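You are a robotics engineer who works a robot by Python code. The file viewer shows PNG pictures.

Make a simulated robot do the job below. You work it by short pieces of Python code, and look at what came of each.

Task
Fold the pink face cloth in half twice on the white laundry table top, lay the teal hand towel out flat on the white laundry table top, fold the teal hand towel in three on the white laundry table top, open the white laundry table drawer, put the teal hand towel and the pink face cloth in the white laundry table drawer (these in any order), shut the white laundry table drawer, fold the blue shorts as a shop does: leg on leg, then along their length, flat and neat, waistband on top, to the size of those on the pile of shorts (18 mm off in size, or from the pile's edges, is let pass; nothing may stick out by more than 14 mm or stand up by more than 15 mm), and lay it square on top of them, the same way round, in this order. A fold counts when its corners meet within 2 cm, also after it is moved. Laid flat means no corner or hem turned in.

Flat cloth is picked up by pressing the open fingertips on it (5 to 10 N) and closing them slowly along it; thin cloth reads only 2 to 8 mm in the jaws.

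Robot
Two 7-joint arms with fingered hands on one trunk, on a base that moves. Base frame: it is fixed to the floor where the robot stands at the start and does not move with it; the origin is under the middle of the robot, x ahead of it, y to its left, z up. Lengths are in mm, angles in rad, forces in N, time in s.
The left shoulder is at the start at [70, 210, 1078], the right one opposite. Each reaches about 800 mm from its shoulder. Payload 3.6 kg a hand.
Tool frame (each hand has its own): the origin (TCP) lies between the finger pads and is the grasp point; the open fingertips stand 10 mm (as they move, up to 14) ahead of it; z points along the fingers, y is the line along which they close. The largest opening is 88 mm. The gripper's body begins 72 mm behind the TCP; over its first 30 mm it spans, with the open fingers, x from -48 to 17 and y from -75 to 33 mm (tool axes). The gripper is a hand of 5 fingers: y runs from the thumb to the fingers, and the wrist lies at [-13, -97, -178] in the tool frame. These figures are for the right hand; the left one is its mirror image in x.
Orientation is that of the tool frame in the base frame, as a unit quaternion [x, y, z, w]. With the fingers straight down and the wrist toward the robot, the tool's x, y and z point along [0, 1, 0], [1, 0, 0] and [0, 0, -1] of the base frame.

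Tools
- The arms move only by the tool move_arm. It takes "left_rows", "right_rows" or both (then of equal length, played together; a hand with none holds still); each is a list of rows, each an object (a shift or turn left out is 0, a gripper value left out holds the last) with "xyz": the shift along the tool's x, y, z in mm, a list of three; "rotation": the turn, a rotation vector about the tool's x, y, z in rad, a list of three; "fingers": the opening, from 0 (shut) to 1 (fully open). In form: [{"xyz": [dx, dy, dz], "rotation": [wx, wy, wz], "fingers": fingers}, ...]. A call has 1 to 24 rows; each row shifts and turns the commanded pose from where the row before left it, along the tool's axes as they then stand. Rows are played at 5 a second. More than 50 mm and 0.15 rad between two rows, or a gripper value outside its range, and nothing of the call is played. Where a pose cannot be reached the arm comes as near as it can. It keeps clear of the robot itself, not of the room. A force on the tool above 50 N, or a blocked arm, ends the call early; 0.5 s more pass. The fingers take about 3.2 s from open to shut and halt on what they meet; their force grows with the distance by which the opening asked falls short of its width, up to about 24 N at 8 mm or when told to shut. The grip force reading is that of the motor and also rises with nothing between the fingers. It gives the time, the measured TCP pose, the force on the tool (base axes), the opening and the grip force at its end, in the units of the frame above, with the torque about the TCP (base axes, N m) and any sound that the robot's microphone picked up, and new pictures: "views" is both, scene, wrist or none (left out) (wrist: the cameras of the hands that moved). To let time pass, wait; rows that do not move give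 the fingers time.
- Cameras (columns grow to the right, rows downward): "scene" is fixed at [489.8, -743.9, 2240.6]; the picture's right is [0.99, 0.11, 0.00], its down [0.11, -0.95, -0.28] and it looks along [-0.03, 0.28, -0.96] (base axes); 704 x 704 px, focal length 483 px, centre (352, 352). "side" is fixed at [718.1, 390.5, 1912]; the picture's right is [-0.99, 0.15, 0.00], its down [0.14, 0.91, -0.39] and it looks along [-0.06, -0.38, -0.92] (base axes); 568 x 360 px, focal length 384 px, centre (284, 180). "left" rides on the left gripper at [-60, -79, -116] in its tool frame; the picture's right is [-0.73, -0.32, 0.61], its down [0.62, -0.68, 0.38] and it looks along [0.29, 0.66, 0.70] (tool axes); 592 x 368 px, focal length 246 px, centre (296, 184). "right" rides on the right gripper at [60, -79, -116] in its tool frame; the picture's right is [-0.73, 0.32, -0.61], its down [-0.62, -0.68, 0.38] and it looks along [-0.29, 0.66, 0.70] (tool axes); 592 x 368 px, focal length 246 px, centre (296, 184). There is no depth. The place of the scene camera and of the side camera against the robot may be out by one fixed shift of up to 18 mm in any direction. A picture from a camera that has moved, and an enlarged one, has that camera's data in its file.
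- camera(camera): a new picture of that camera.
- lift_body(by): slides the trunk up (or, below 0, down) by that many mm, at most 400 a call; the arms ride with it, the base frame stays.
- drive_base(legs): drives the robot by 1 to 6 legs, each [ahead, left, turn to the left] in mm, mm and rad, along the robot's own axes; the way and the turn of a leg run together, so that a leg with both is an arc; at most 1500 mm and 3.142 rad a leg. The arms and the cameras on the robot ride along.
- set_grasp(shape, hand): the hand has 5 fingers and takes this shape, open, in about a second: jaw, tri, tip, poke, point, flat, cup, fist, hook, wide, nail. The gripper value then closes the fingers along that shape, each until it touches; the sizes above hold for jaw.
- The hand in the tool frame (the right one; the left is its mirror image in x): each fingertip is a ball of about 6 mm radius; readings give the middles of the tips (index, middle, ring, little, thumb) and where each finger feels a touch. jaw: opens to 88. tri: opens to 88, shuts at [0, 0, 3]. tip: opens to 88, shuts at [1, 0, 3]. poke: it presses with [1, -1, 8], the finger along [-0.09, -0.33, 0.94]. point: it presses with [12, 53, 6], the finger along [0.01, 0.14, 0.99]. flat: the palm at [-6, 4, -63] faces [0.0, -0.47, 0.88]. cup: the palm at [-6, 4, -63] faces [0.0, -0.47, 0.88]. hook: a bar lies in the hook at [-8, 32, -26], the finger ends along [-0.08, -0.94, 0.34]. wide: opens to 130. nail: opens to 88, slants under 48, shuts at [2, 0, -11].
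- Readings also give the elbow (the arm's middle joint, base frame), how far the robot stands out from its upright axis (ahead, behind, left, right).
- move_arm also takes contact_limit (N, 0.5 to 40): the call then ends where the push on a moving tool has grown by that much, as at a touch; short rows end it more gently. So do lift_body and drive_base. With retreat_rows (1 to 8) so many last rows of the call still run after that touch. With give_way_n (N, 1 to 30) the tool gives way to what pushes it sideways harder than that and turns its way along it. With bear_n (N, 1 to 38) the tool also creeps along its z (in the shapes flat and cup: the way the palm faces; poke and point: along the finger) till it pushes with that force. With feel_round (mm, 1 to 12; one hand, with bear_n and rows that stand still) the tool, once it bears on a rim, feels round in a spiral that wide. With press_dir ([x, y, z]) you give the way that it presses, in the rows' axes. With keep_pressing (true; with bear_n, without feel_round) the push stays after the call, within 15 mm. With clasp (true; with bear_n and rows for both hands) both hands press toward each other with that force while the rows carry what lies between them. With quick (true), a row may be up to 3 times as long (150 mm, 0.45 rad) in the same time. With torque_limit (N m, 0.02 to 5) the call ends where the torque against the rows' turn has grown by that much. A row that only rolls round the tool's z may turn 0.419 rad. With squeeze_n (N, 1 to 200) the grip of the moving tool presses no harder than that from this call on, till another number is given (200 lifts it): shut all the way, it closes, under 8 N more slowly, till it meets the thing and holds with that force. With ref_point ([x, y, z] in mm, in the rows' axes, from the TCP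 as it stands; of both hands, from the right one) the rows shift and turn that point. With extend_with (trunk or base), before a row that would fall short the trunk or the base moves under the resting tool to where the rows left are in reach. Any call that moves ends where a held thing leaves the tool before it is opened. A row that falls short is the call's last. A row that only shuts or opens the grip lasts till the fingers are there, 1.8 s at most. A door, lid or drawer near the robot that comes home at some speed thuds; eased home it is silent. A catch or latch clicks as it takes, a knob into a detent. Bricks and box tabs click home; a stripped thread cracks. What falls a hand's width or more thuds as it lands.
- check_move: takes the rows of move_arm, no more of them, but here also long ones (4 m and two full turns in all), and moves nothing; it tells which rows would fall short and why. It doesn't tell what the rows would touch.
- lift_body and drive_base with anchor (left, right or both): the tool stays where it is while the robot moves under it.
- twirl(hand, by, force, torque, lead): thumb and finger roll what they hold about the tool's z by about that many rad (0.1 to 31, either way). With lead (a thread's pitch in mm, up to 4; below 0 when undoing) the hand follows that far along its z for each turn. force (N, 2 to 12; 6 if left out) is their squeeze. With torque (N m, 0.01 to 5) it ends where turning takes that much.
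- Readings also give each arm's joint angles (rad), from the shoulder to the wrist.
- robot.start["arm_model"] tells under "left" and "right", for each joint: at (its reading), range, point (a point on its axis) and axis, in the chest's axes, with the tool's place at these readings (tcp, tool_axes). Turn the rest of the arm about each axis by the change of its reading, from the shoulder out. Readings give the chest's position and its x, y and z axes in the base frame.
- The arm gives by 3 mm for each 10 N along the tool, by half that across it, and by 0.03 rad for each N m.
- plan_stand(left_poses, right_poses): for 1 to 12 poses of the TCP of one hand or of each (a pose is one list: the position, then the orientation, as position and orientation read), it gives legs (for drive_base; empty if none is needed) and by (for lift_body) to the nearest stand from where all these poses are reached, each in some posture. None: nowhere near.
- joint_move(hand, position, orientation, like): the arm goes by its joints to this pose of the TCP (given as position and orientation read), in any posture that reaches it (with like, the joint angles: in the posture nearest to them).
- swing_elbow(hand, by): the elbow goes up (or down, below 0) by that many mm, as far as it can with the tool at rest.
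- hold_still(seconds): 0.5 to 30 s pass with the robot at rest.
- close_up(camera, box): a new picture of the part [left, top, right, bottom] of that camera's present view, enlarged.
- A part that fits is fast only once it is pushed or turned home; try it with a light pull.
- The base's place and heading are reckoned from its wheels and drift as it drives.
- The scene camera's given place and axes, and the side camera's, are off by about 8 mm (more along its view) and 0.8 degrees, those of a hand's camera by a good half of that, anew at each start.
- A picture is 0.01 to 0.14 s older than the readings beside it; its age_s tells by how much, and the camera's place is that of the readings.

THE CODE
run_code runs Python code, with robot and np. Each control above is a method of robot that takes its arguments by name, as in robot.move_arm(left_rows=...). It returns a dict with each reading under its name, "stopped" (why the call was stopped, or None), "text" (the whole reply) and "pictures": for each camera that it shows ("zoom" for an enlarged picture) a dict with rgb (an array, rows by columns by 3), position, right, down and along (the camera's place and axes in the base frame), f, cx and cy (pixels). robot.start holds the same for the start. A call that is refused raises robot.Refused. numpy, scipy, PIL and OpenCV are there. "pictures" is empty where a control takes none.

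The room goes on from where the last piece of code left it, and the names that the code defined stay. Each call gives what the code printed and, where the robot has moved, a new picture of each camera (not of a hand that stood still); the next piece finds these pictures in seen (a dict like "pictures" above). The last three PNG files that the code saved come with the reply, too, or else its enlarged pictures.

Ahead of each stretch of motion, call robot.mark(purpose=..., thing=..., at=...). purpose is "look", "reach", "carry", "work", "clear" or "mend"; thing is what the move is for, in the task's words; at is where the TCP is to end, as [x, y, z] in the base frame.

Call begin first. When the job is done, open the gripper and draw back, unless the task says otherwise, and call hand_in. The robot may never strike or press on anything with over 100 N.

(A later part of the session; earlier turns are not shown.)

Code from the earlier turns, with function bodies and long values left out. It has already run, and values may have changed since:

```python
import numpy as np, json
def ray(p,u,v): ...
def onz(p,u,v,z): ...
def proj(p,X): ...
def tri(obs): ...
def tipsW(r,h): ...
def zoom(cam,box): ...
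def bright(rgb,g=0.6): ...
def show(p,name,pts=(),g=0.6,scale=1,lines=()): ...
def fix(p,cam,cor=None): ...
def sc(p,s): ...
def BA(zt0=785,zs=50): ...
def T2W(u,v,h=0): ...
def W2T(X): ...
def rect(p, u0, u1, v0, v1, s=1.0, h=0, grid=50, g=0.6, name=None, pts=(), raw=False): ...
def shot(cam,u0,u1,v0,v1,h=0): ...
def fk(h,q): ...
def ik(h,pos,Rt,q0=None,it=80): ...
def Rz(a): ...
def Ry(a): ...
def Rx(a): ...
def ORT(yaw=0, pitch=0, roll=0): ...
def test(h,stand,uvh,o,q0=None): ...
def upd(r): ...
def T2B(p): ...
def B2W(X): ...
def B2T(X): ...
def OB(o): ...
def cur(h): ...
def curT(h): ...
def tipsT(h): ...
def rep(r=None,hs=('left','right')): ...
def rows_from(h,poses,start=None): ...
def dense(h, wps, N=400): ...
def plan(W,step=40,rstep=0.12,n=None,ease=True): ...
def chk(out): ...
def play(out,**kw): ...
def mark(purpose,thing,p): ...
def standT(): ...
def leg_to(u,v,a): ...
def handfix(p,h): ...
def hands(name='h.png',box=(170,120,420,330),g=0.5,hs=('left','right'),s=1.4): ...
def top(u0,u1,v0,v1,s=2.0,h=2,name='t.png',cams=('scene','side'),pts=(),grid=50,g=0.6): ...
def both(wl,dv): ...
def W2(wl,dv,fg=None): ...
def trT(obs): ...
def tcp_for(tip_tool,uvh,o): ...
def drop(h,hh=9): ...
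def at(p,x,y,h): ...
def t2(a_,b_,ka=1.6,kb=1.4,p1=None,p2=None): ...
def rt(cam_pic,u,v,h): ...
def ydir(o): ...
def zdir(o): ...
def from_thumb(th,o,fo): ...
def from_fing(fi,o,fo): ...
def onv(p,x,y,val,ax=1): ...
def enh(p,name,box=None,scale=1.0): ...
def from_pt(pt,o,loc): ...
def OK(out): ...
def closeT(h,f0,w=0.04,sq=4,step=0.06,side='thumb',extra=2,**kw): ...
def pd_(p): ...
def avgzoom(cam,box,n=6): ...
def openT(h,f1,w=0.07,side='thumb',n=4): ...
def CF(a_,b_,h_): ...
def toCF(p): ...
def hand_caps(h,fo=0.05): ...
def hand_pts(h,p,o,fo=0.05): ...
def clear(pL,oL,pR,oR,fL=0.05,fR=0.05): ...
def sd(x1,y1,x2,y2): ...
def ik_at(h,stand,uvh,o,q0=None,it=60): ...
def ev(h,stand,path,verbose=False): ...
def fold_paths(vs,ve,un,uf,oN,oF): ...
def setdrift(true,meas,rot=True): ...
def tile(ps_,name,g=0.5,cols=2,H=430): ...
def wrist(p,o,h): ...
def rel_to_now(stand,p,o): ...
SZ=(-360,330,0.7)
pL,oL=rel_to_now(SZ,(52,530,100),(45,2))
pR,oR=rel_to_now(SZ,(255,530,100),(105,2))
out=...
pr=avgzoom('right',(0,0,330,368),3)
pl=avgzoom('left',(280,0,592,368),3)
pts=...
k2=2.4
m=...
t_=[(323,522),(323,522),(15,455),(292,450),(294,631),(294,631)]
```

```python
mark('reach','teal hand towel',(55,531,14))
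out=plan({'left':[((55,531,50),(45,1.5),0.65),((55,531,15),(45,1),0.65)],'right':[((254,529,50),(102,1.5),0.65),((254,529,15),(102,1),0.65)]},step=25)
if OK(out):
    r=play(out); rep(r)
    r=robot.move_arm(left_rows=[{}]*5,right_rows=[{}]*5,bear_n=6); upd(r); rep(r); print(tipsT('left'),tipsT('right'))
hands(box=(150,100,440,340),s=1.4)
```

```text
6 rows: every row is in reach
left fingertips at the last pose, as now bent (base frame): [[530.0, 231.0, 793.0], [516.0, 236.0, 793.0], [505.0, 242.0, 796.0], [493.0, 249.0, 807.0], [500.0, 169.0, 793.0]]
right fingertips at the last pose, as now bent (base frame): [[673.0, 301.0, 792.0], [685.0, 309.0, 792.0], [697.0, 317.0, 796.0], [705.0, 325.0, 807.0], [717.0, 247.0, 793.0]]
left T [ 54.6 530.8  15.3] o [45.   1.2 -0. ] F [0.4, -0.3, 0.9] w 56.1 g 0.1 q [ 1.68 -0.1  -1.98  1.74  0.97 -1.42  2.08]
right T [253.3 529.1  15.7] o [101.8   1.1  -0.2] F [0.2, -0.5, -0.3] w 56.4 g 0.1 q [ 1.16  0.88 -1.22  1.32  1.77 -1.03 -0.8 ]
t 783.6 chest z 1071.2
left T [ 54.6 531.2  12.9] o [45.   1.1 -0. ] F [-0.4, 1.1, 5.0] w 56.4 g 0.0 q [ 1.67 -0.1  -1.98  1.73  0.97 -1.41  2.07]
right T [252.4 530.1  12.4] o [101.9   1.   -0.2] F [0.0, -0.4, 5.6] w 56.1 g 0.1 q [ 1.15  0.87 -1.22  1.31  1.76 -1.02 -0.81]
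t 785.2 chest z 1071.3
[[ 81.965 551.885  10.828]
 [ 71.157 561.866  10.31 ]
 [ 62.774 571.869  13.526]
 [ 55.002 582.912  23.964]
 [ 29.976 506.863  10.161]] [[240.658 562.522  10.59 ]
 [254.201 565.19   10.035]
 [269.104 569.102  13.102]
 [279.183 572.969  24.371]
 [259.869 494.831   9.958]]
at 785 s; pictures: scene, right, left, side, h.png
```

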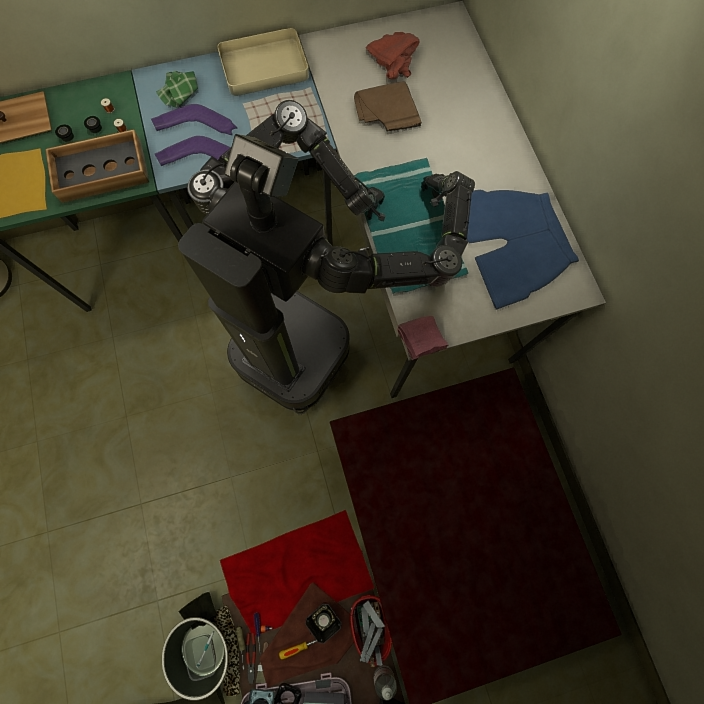

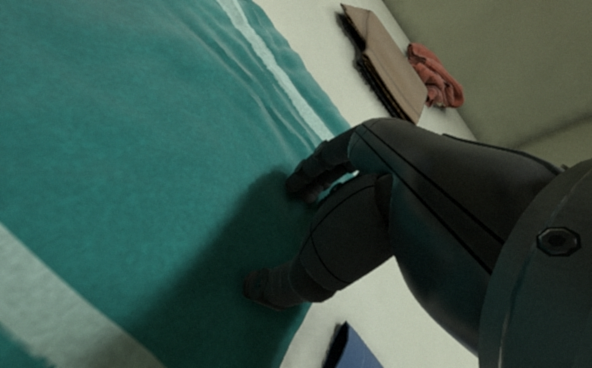

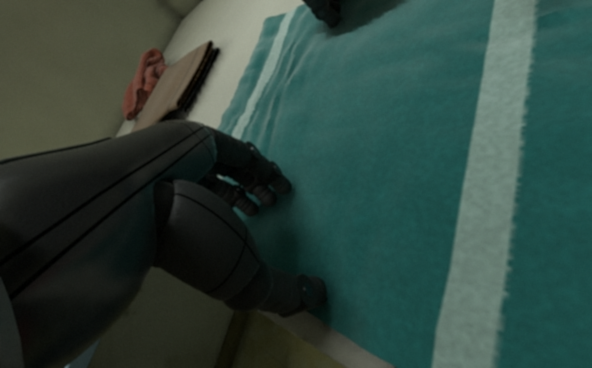

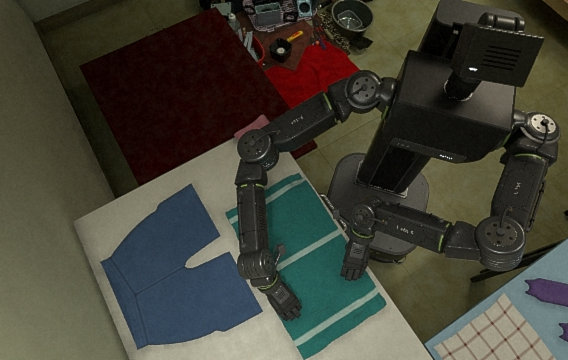

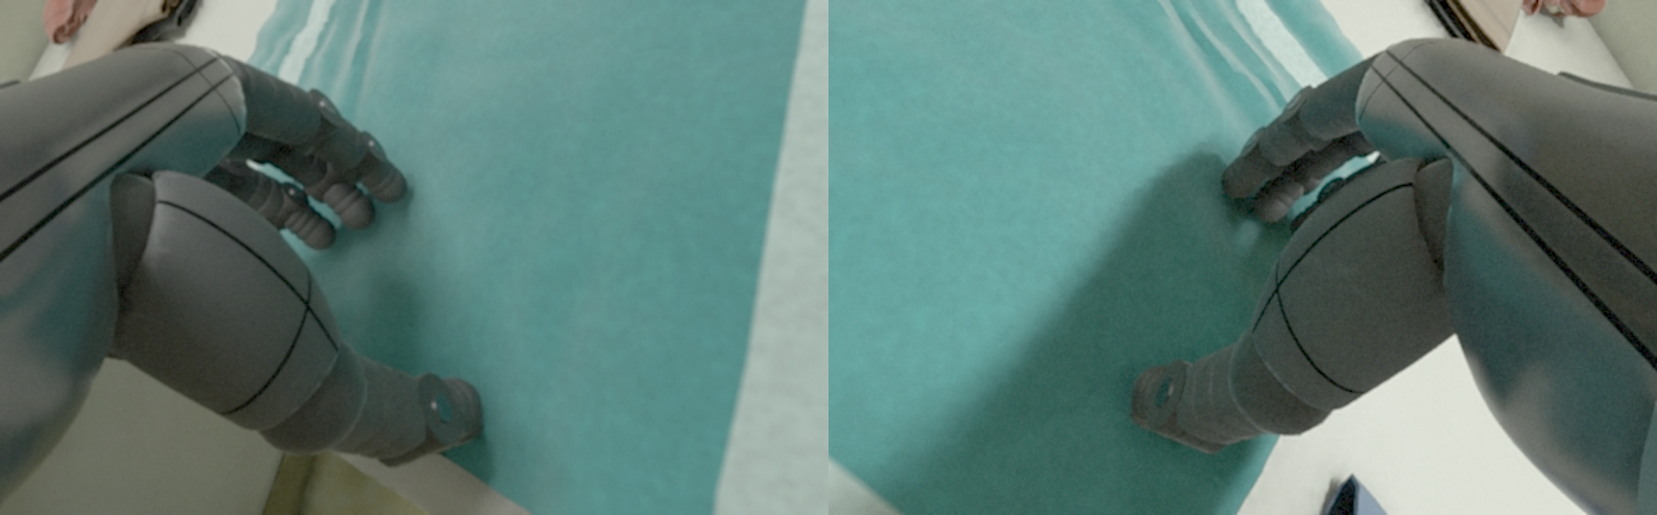

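```python
def close2(f0,dL,dR,sq=7.5,step=0.06,bear=5,extra=3,w=0.1,**kw):
    fs=list(np.arange(f0-step,0,-step))+[0.0]*(1+extra); rows={'left':[],'right':[]}
    for h_,d_ in (('left',dL),('right',dR)):
        Rm=ORT(*curT(h_)[1]); fp=f0
        for ff in fs:
            fr=(max(fp,w)-max(ff,w))/(f0-w); fp=ff
            rows[h_].append({'xyz':[float(x) for x in Rm.T@np.array(d_,float)*fr],'fingers':float(max(ff,0))})
    if bear: kw['bear_n']=bear
    r_=robot.move_arm(left_rows=rows['left'],right_rows=rows['right'],squeeze_n=sq,**kw); upd(r_); return r_
mark('work','teal hand towel',(72,531,13))
r=close2(0.65,(18,0,0),(-6,0,0),sq=8); rep(r); print(r['stopped'],tipsT('left'),tipsT('right'))
hands(box=(200,140,390,300),s=1.4)
top(-20,380,170,730,s=1.4,h=6,name='t.png',grid=50)
```

```text
left T [ 72.7 531.1  12.1] o [45.1  1.3  0. ] F [-1.7, 1.9, 5.4] w 9.3 g 8.0 q [ 1.66 -0.13 -1.98  1.65  0.97 -1.39  2.02]
right T [246.9 529.5  12.5] o [101.9   0.9  -0.1] F [1.0, -0.6, 4.2] w 13.2 g 7.9 q [ 1.14  0.88 -1.22  1.34  1.75 -1.02 -0.79]
t 788.9 chest z 1071.2
None [[ 82.15  533.943   8.992]
 [ 73.561 544.591  10.029]
 [ 60.078 551.461  12.33 ]
 [ 52.907 561.827  22.287]
 [ 68.914 526.615  10.368]] [[240.112 539.528  10.08 ]
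 [253.338 544.173   9.523]
 [268.372 543.634  11.678]
 [280.514 545.619  21.881]
 [247.566 521.664  11.071]]
at 789 s; pictures: scene, right, left, side, h.png, t.png
```

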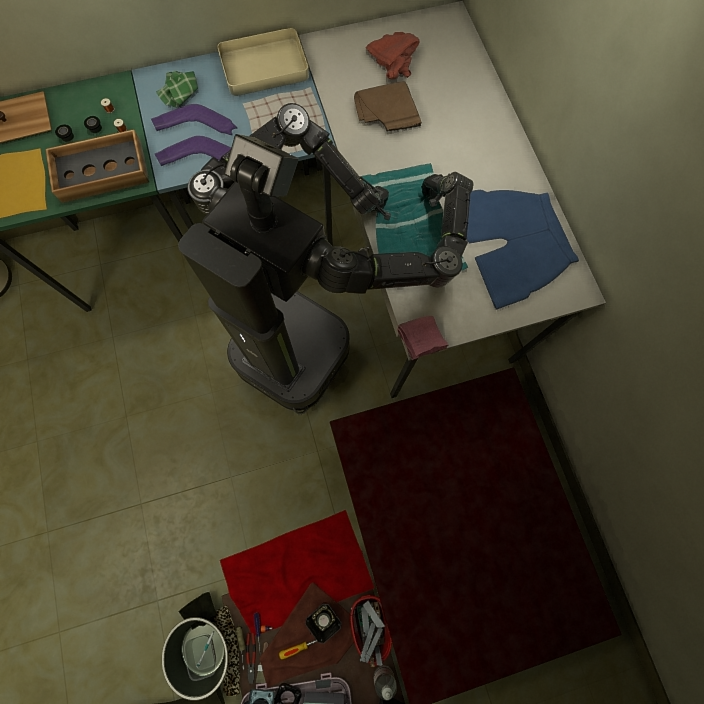

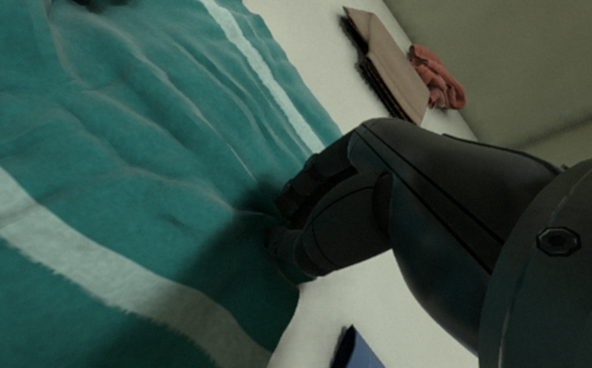

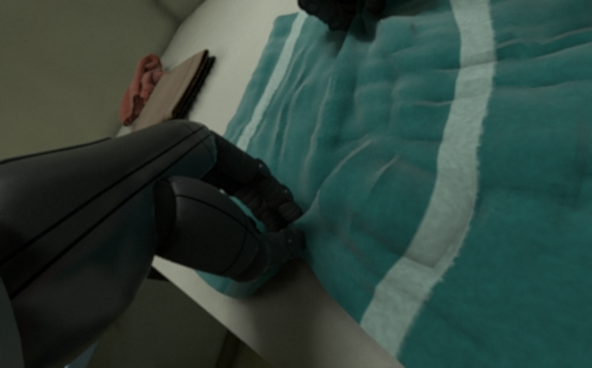

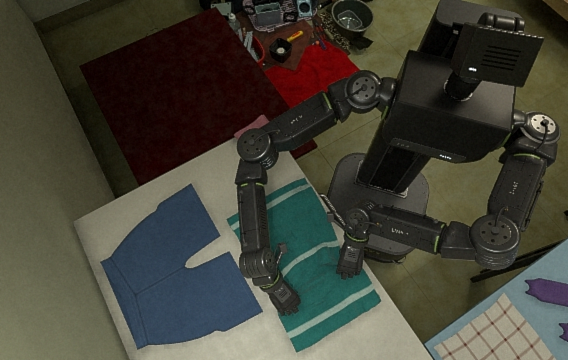

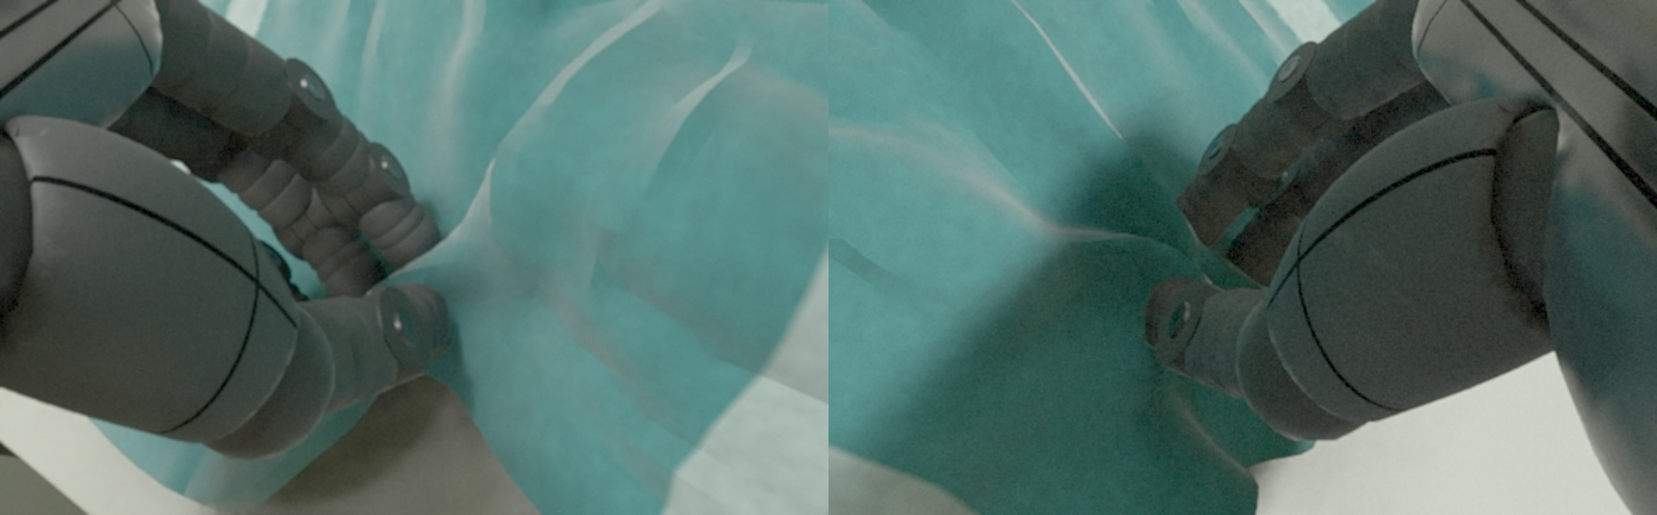

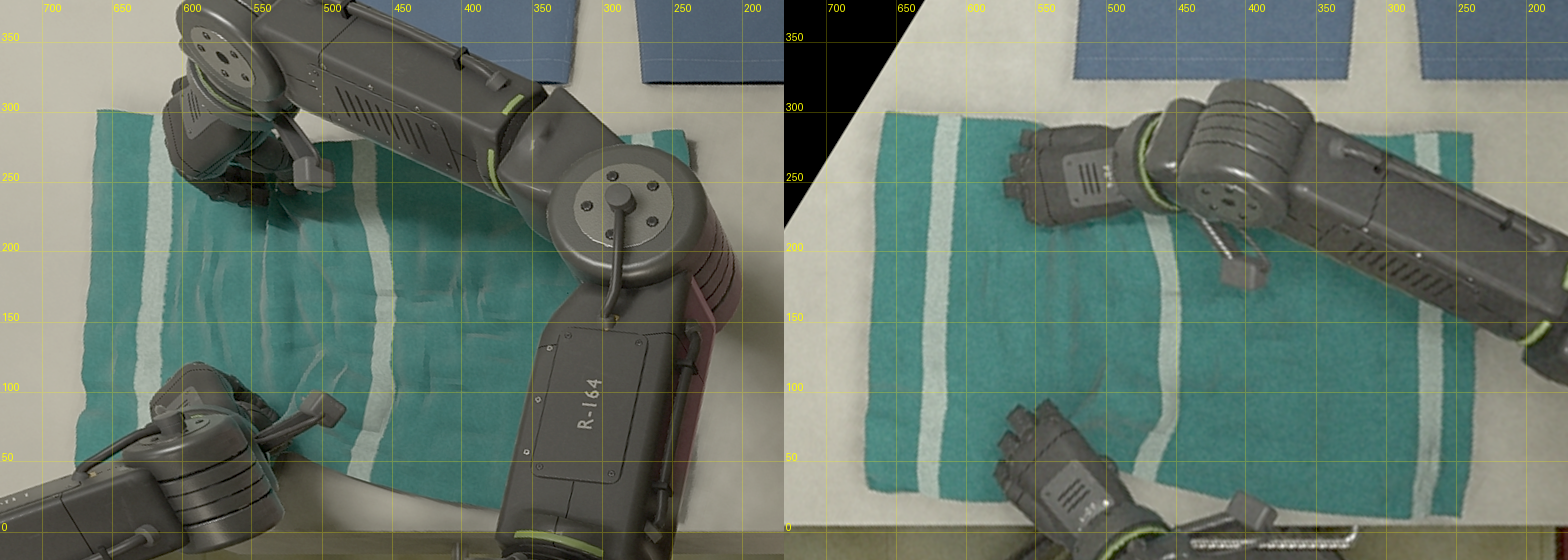

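```python
mark('carry','teal hand towel',(75,525,70))
out=plan({'left':[((74,531,22),(45,2),None),((76,527,65),(40,6),None)],'right':[((246,529,22),(102,2),None),((244,520,65),(99,6),None)]},step=10)
if OK(out): r=play(out); rep(r); print(r['stopped'])
hands(box=(170,120,420,330),s=1.4)
```

```text
8 rows: every row is in reach
left fingertips at the last pose, as now bent (base frame): [[543.0, 212.0, 841.0], [531.0, 219.0, 841.0], [516.0, 222.0, 844.0], [505.0, 228.0, 854.0], [532.0, 200.0, 842.0]]
right fingertips at the last pose, as now bent (base frame): [[683.0, 271.0, 840.0], [695.0, 279.0, 840.0], [708.0, 283.0, 843.0], [719.0, 289.0, 853.0], [696.0, 256.0, 840.0]]
left T [ 76.  527.6  63.5] o [40.1  5.6 -0.1] F [0.0, 0.6, -0.4] w 8.7 g 8.5 q [ 1.75 -0.1  -1.91  1.74  0.96 -1.42  1.98]
right T [244.3 519.5  62.3] o [99.2  6.2  0.1] F [0.5, -0.9, -0.5] w 12.6 g 8.2 q [ 1.15  0.98 -1.15  1.47  1.8  -1.   -0.72]
t 791.8 chest z 1072.6
None
at 792 s; pictures: scene, right, left, side, h.png
```

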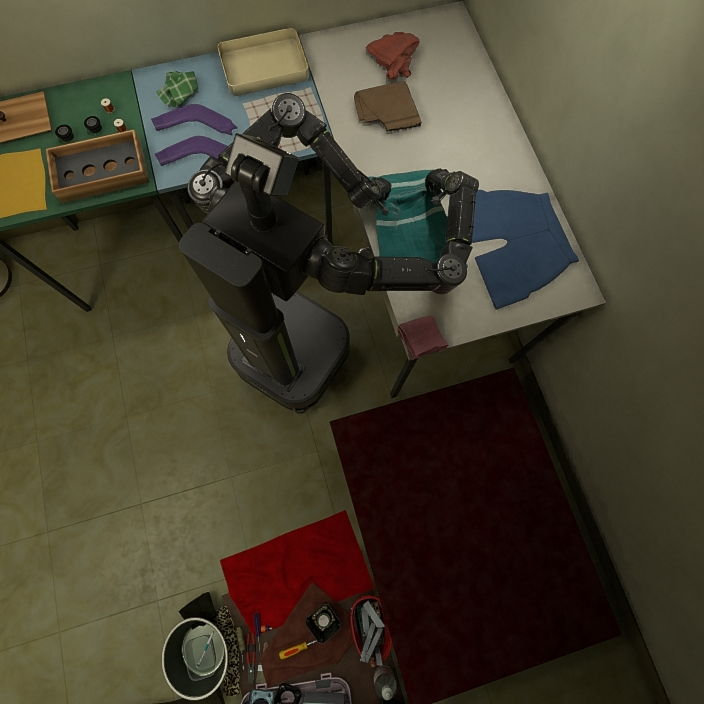

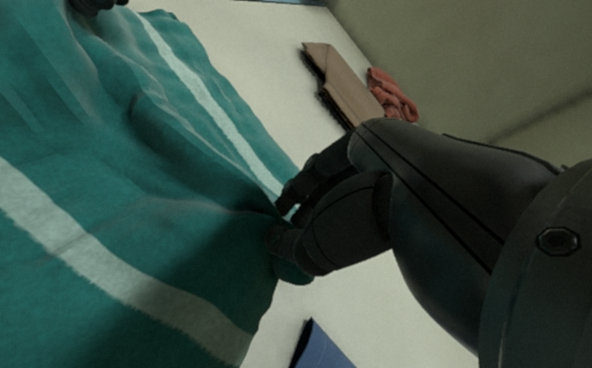

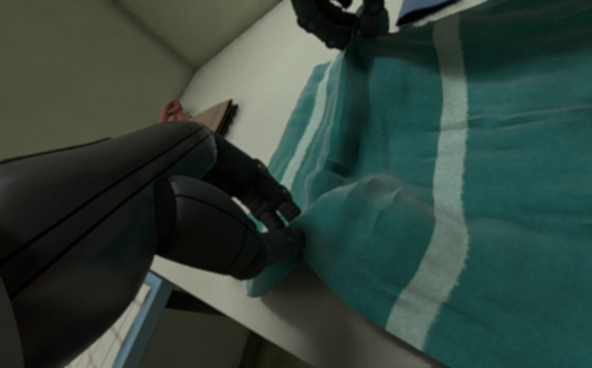

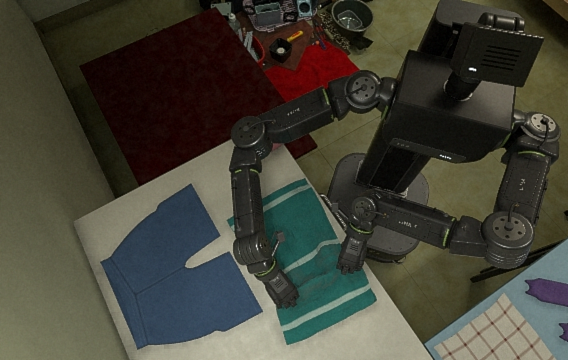

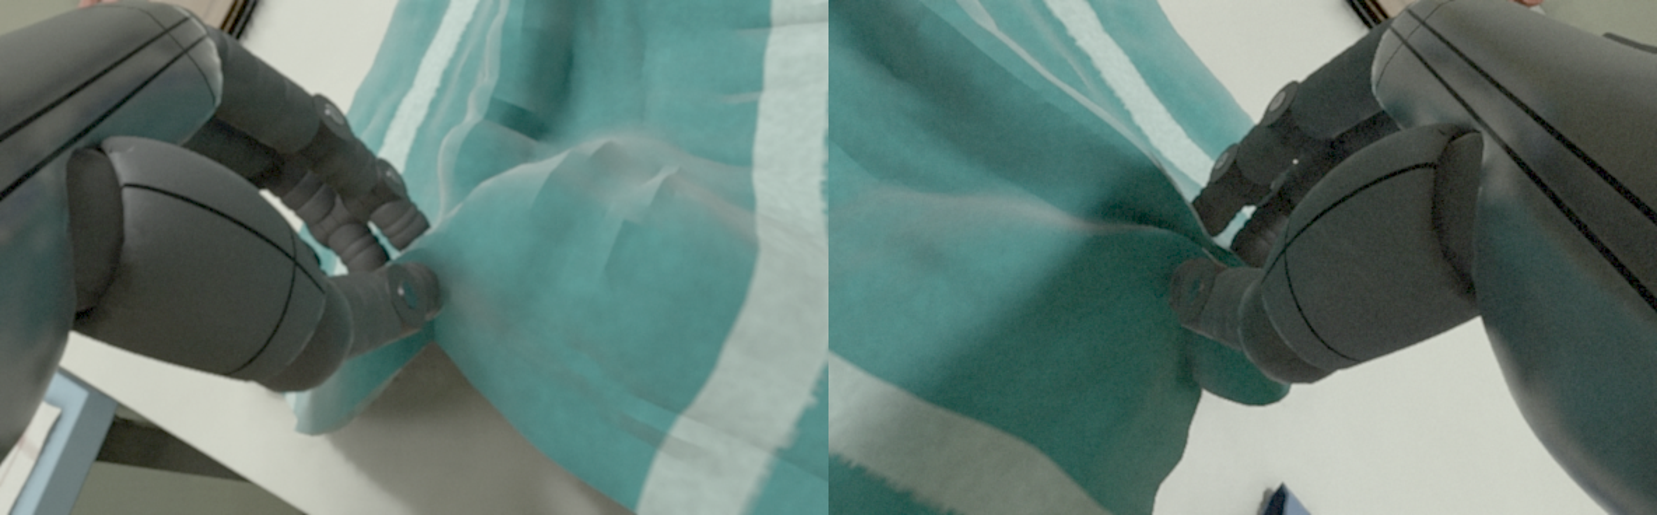

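```python
def pair(cen,ang,sep,h,yL,yR,pt=8):
    d=np.array([-np.sin(np.radians(ang)),np.cos(np.radians(ang))])*sep/2   # ang: heading of the pair, left hand on its left
    return ((cen[0]+d[0],cen[1]+d[1],h),(ang+yL,pt),None),((cen[0]-d[0],cen[1]-d[1],h),(ang+yR,pt),None)
wp=[pair((150,520),72,172,170,-45,12),pair((130,545),52,174,265,-45,12),pair((107,573),40.7,174,315,-45,12)]
out=plan({'left':[w_[0] for w_ in wp],'right':[w_[1] for w_ in wp]},step=24,rstep=0.08)
mark('carry','teal hand towel',(60,437,315))
if OK(out):
    r=play(out); rep(r); print(r['stopped'])
    if not r['stopped']:
        r=robot.drive_base(legs=[leg_to(-450,470,0)]); upd(r); print(r['stopped']); rep(r); print(standT())
p3=robot.camera(camera='left')['pictures']['left']; p2=robot.camera(camera='right')['pictures']['right']
show(p3,'a.png',g=0.5,scale=1.7); show(p2,'b.png',g=0.5,scale=1.7)
```

```text
16 rows: every row is in reach
left fingertips at the last pose, as now bent (base frame): [[479.0, 297.0, 1093.0], [473.0, 310.0, 1093.0], [465.0, 322.0, 1096.0], [460.0, 334.0, 1106.0], [463.0, 296.0, 1093.0]]
right fingertips at the last pose, as now bent (base frame): [[620.0, 234.0, 1093.0], [635.0, 231.0, 1093.0], [646.0, 223.0, 1096.0], [659.0, 219.0, 1106.0], [619.0, 215.0, 1093.0]]
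left T [ 50.4 638.7 314.8] o [-4.6  8.1  0. ] F [-0.3, 0.5, 0.5] w 8.7 g 7.9 q [ 2.09  0.49 -1.63  1.74  1.66 -0.99  0.57]
right T [163.1 508.4 315.4] o [52.5  7.9 -0.4] F [0.4, -0.1, -0.3] w 8.1 g 7.8 q [ 1.9   1.03 -1.33  2.    1.39 -1.42  0.78]
t 795.6 chest z 1073.5
None
stopped in leg 1: the held thing left the tool; the commanded pose is now the measured one
STOPPED: stopped in leg 1: the held thing left the tool; the commanded pose is now the measured one
left T [ 72.2 552.8 314.5] o [-21.5   8.1   0.1] F [0.3, 0.7, 0.3] w 8.4 g 8.3 q [ 2.09  0.49 -1.63  1.74  1.66 -0.99  0.57]
right T [142.7 394.7 315.2] o [35.5  7.9 -0.4] F [0.5, -0.8, -0.1] w 0.0 g 7.9 q [ 1.9   1.03 -1.33  2.    1.39 -1.42  0.78]
t 798.2 chest z 1073.5
[-406.255  376.159    0.414]
at 799 s; pictures: scene, right, left, side, a.png, b.png
```

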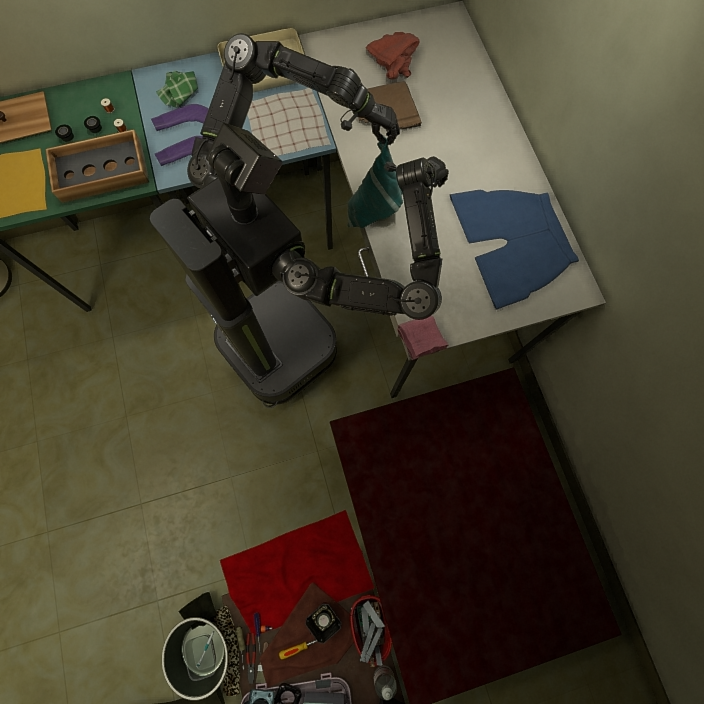

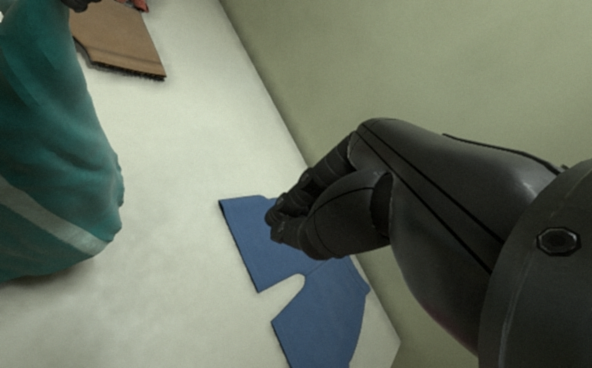

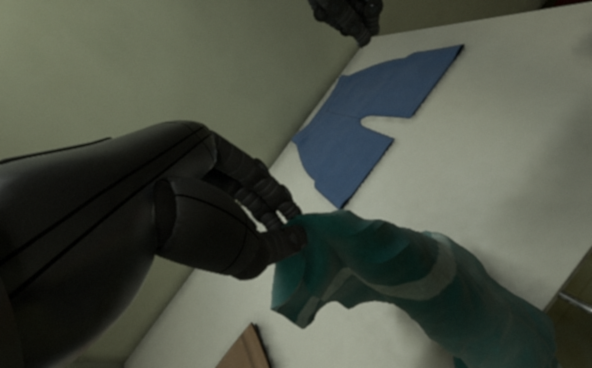

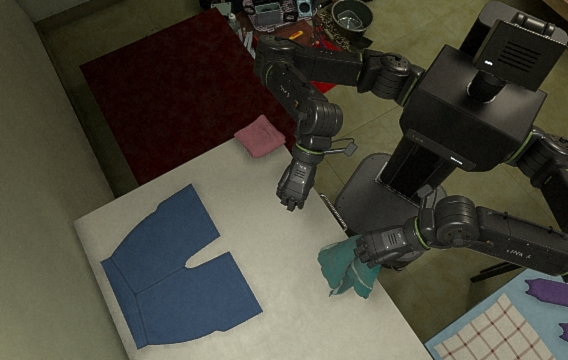

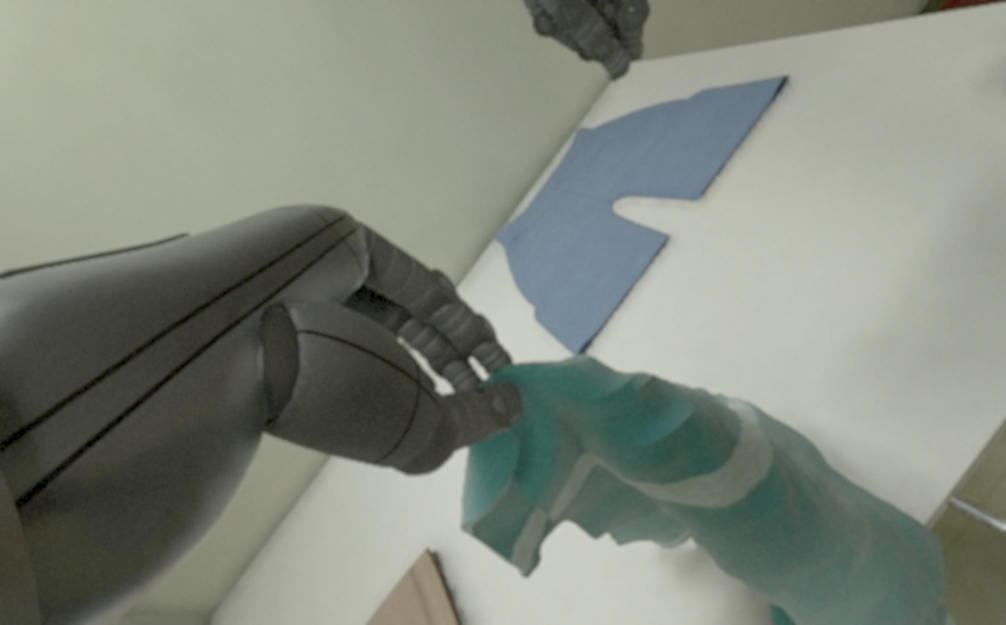

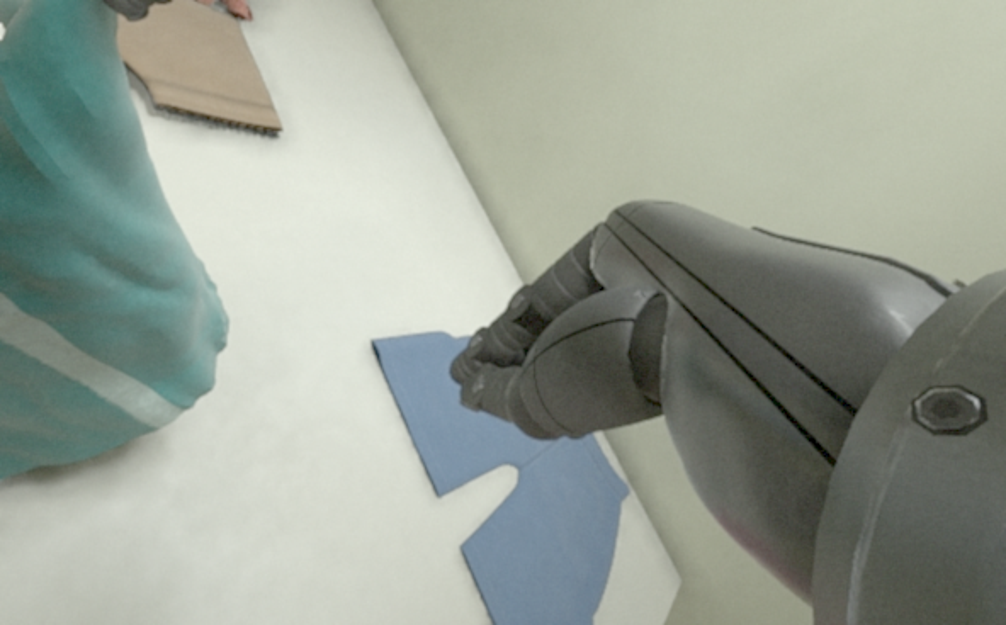

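```python
pd=avgzoom('side',(300,215,420,320),2); ps=avgzoom('scene',(330,130,440,240),2); pl=avgzoom('left',(250,190,592,368),2); pr=avgzoom('right',(0,0,200,300),2)
show(pd,'a.png',g=0.5,scale=2); show(ps,'b.png',g=0.5,scale=1.3); show(pl,'c.png',g=0.45,scale=2)
r=robot.hold_still(seconds=0.5); upd(r); rep(r)
```

```text
left T [ 72.2 552.9 314.5] o [-21.5   8.1   0.1] F [0.0, 0.7, 0.2] w 8.4 g 7.9 q [ 2.09  0.49 -1.63  1.74  1.66 -0.99  0.57]
right T [142.3 395.  315.4] o [35.5  7.9 -0.4] F [0.4, -1.0, 0.1] w 0.0 g 3.0 q [ 1.9   1.03 -1.33  2.    1.39 -1.42  0.78]
t 802.2 chest z 1073.5
at 802 s; pictures: scene, side, a.png, b.png, c.png
```

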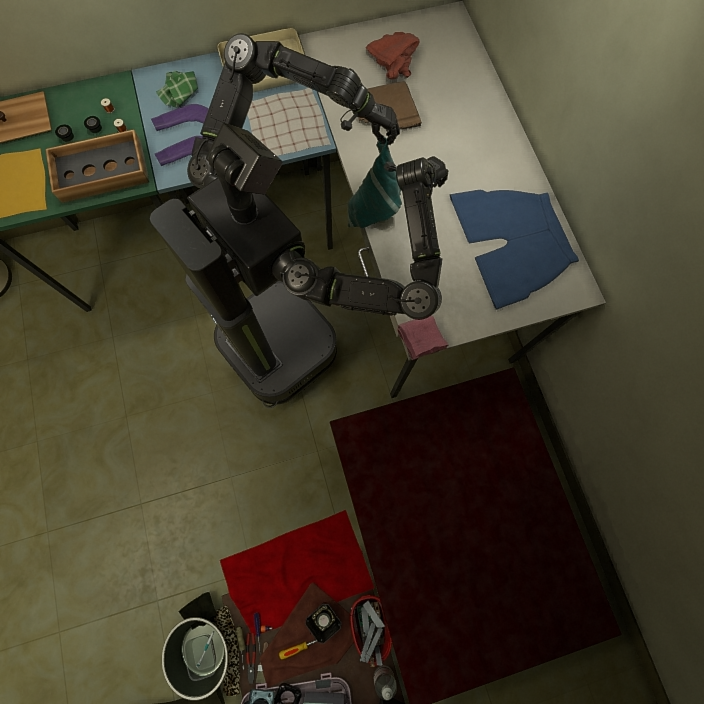

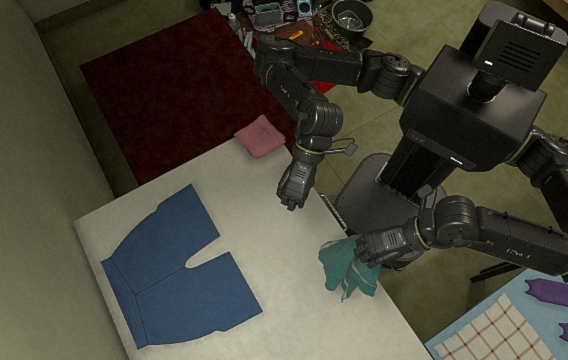

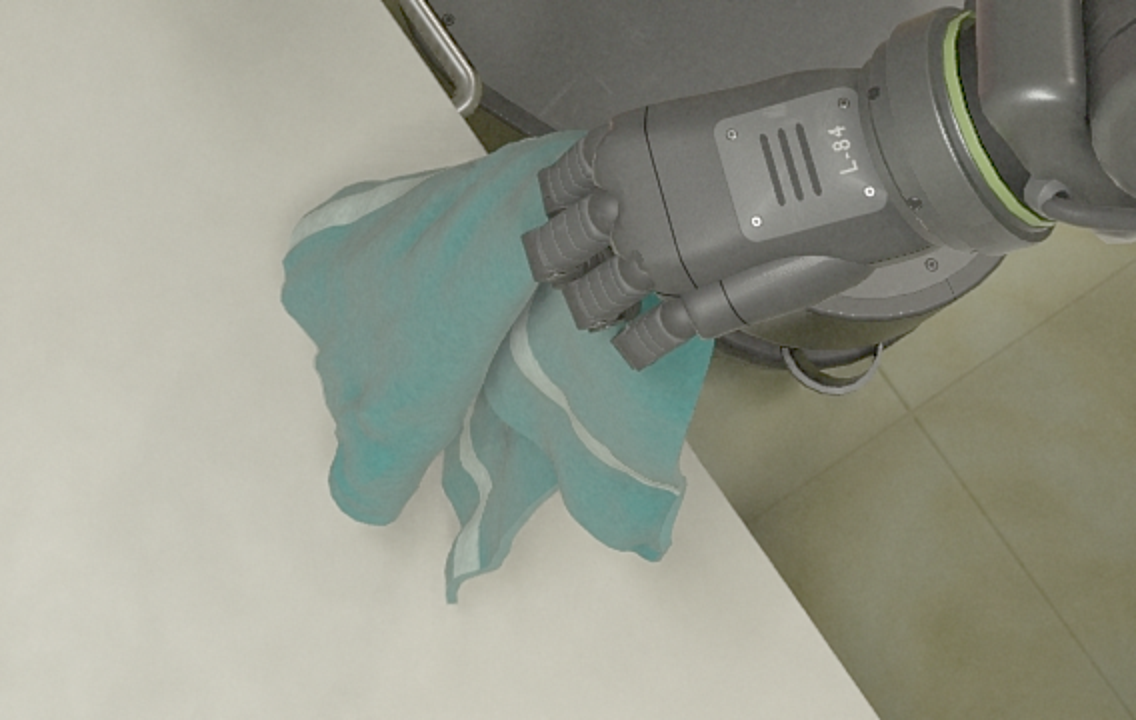

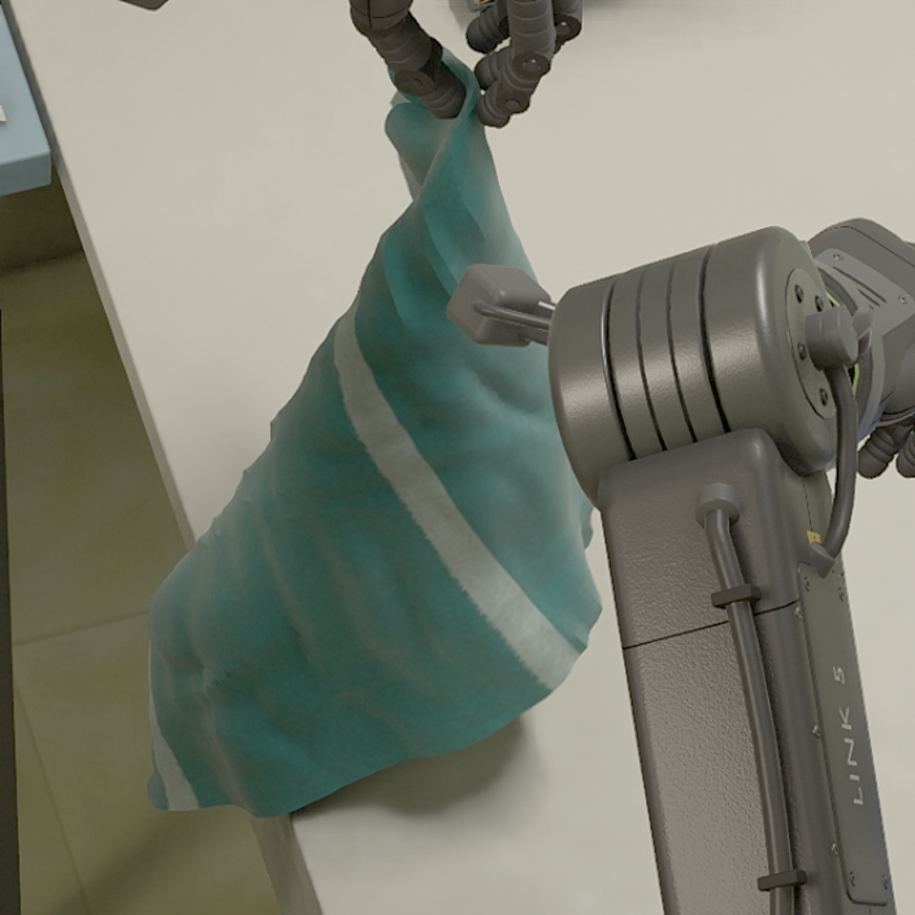

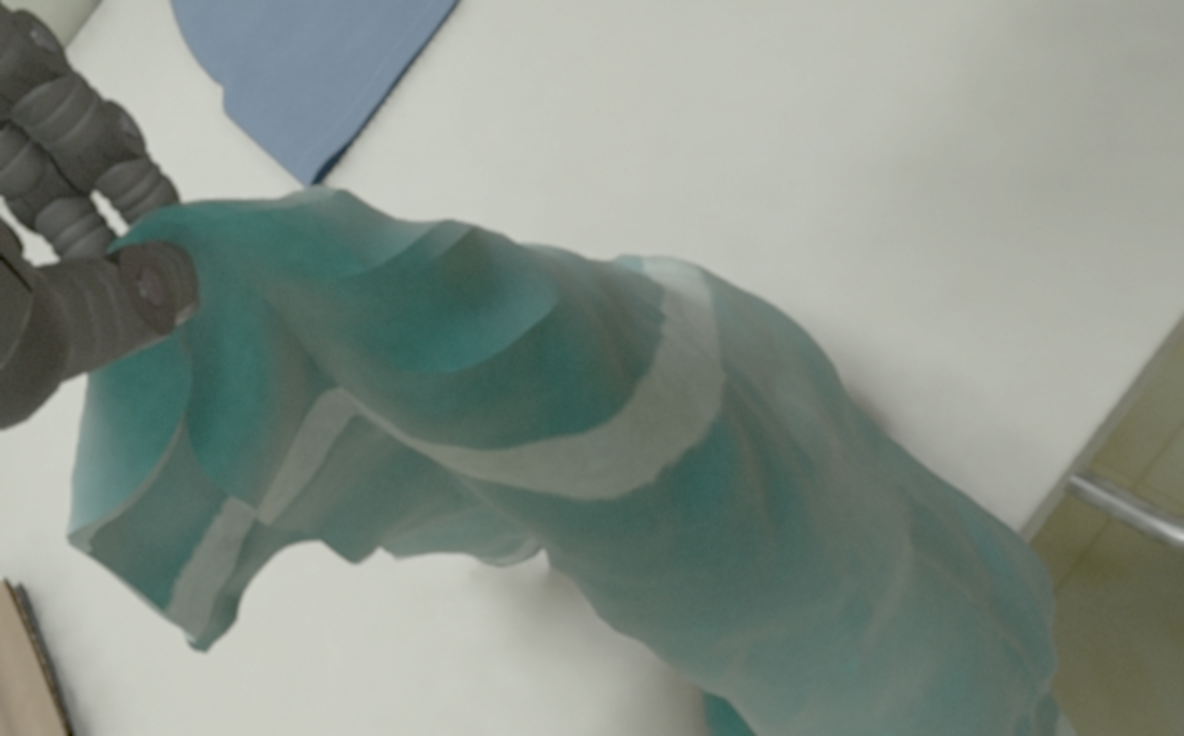

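```python
print('B',trT([(pd,655/2,557/2),(pl,203/2,648/2)]))
pr=avgzoom('right',(0,0,200,330),2); show(pr,'a.png',g=0.45,scale=2)
pl2=avgzoom('left',(400,250,592,368),2); show(pl2,'b.png',g=0.45,scale=2)
for hh in (20,60,100): print('D',hh,at(pd,452/2,600/2,hh),'low corner',at(ps,155/1.3,803/1.3,hh-80))
```

```text
B (array([ 90.9, 641.3, 196.7]), [1.6, 1.6])
D 20 [125.6 618.1  20. ] low corner [-38.9 535.2 -60. ]
D 60 [132.4 618.2  60. ] low corner [-46.1 512.5 -20. ]
D 100 [139.3 618.2 100. ] low corner [-53.3 489.8  20. ]
at 802 s; pictures: a.png, b.png
```

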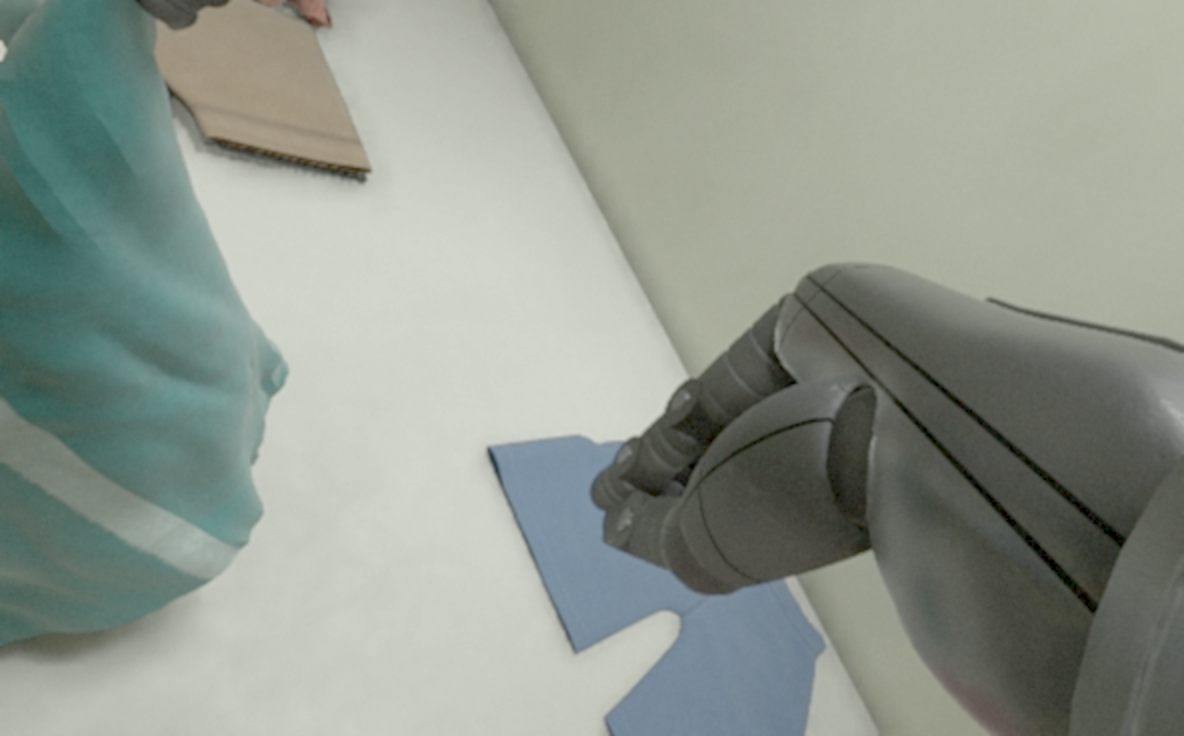

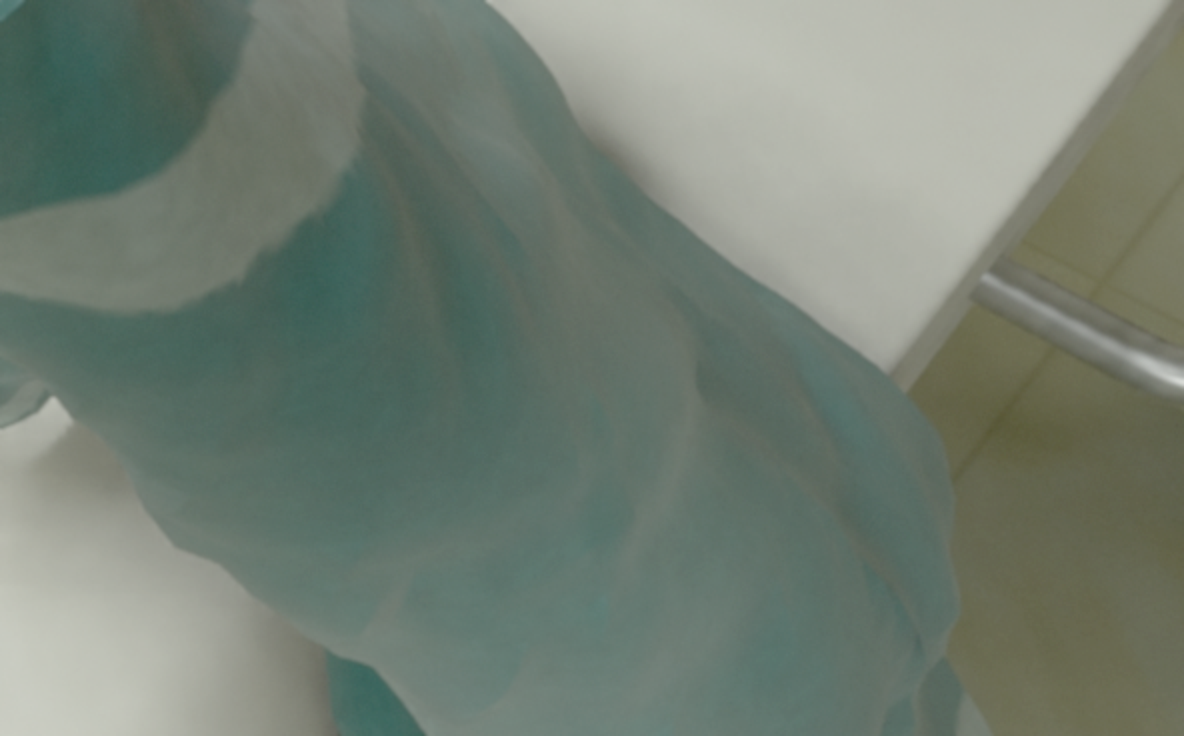

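```python
mark('mend','teal hand towel',(-55,440,45))
out=plan({'left':[((125,557,315),(-21,8),None),((170,560,312),(-21,8),None)],
          'right':[((30,385,200),(42,28),0.4),((-55,430,45),(48,50),0.6)]},step=30,rstep=0.1)
if OK(out): r=play(out); rep(r); print(r['stopped'])
robot.hold_still(seconds=0.5)
pr=avgzoom('right',(120,60,400,330),2); show(pr,'a.png',g=0.45,scale=2)
ps=avgzoom('scene',(330,150,440,260),2); show(ps,'b.png',g=0.5,scale=1.3)
pd=avgzoom('side',(290,205,400,300),2); show(pd,'c.png',g=0.5,scale=2)
```

```text
15 rows: right hand would fall short: row 5, 6, 7, 8, 9, 10, 11, 12, 13, 14, 15 (row 5: joint 4 at its end (1 is at the shoulder); short by 10.0 mm and 0.017 rad; the last pose is in reach with the trunk moved by 50.0 mm; with extend_with the robot looks for a place from which the rows are in reach)
left fingertips at the last pose, as now bent (base frame): [[618.0, 268.0, 1091.0], [616.0, 282.0, 1091.0], [612.0, 296.0, 1093.0], [611.0, 309.0, 1103.0], [603.0, 271.0, 1091.0]]
right fingertips at the last pose, as now bent (base frame): [[447.0, 70.0, 823.0], [462.0, 66.0, 824.0], [474.0, 60.0, 825.0],
at 803 s; pictures: scene, side, a.png, b.png, c.png
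```

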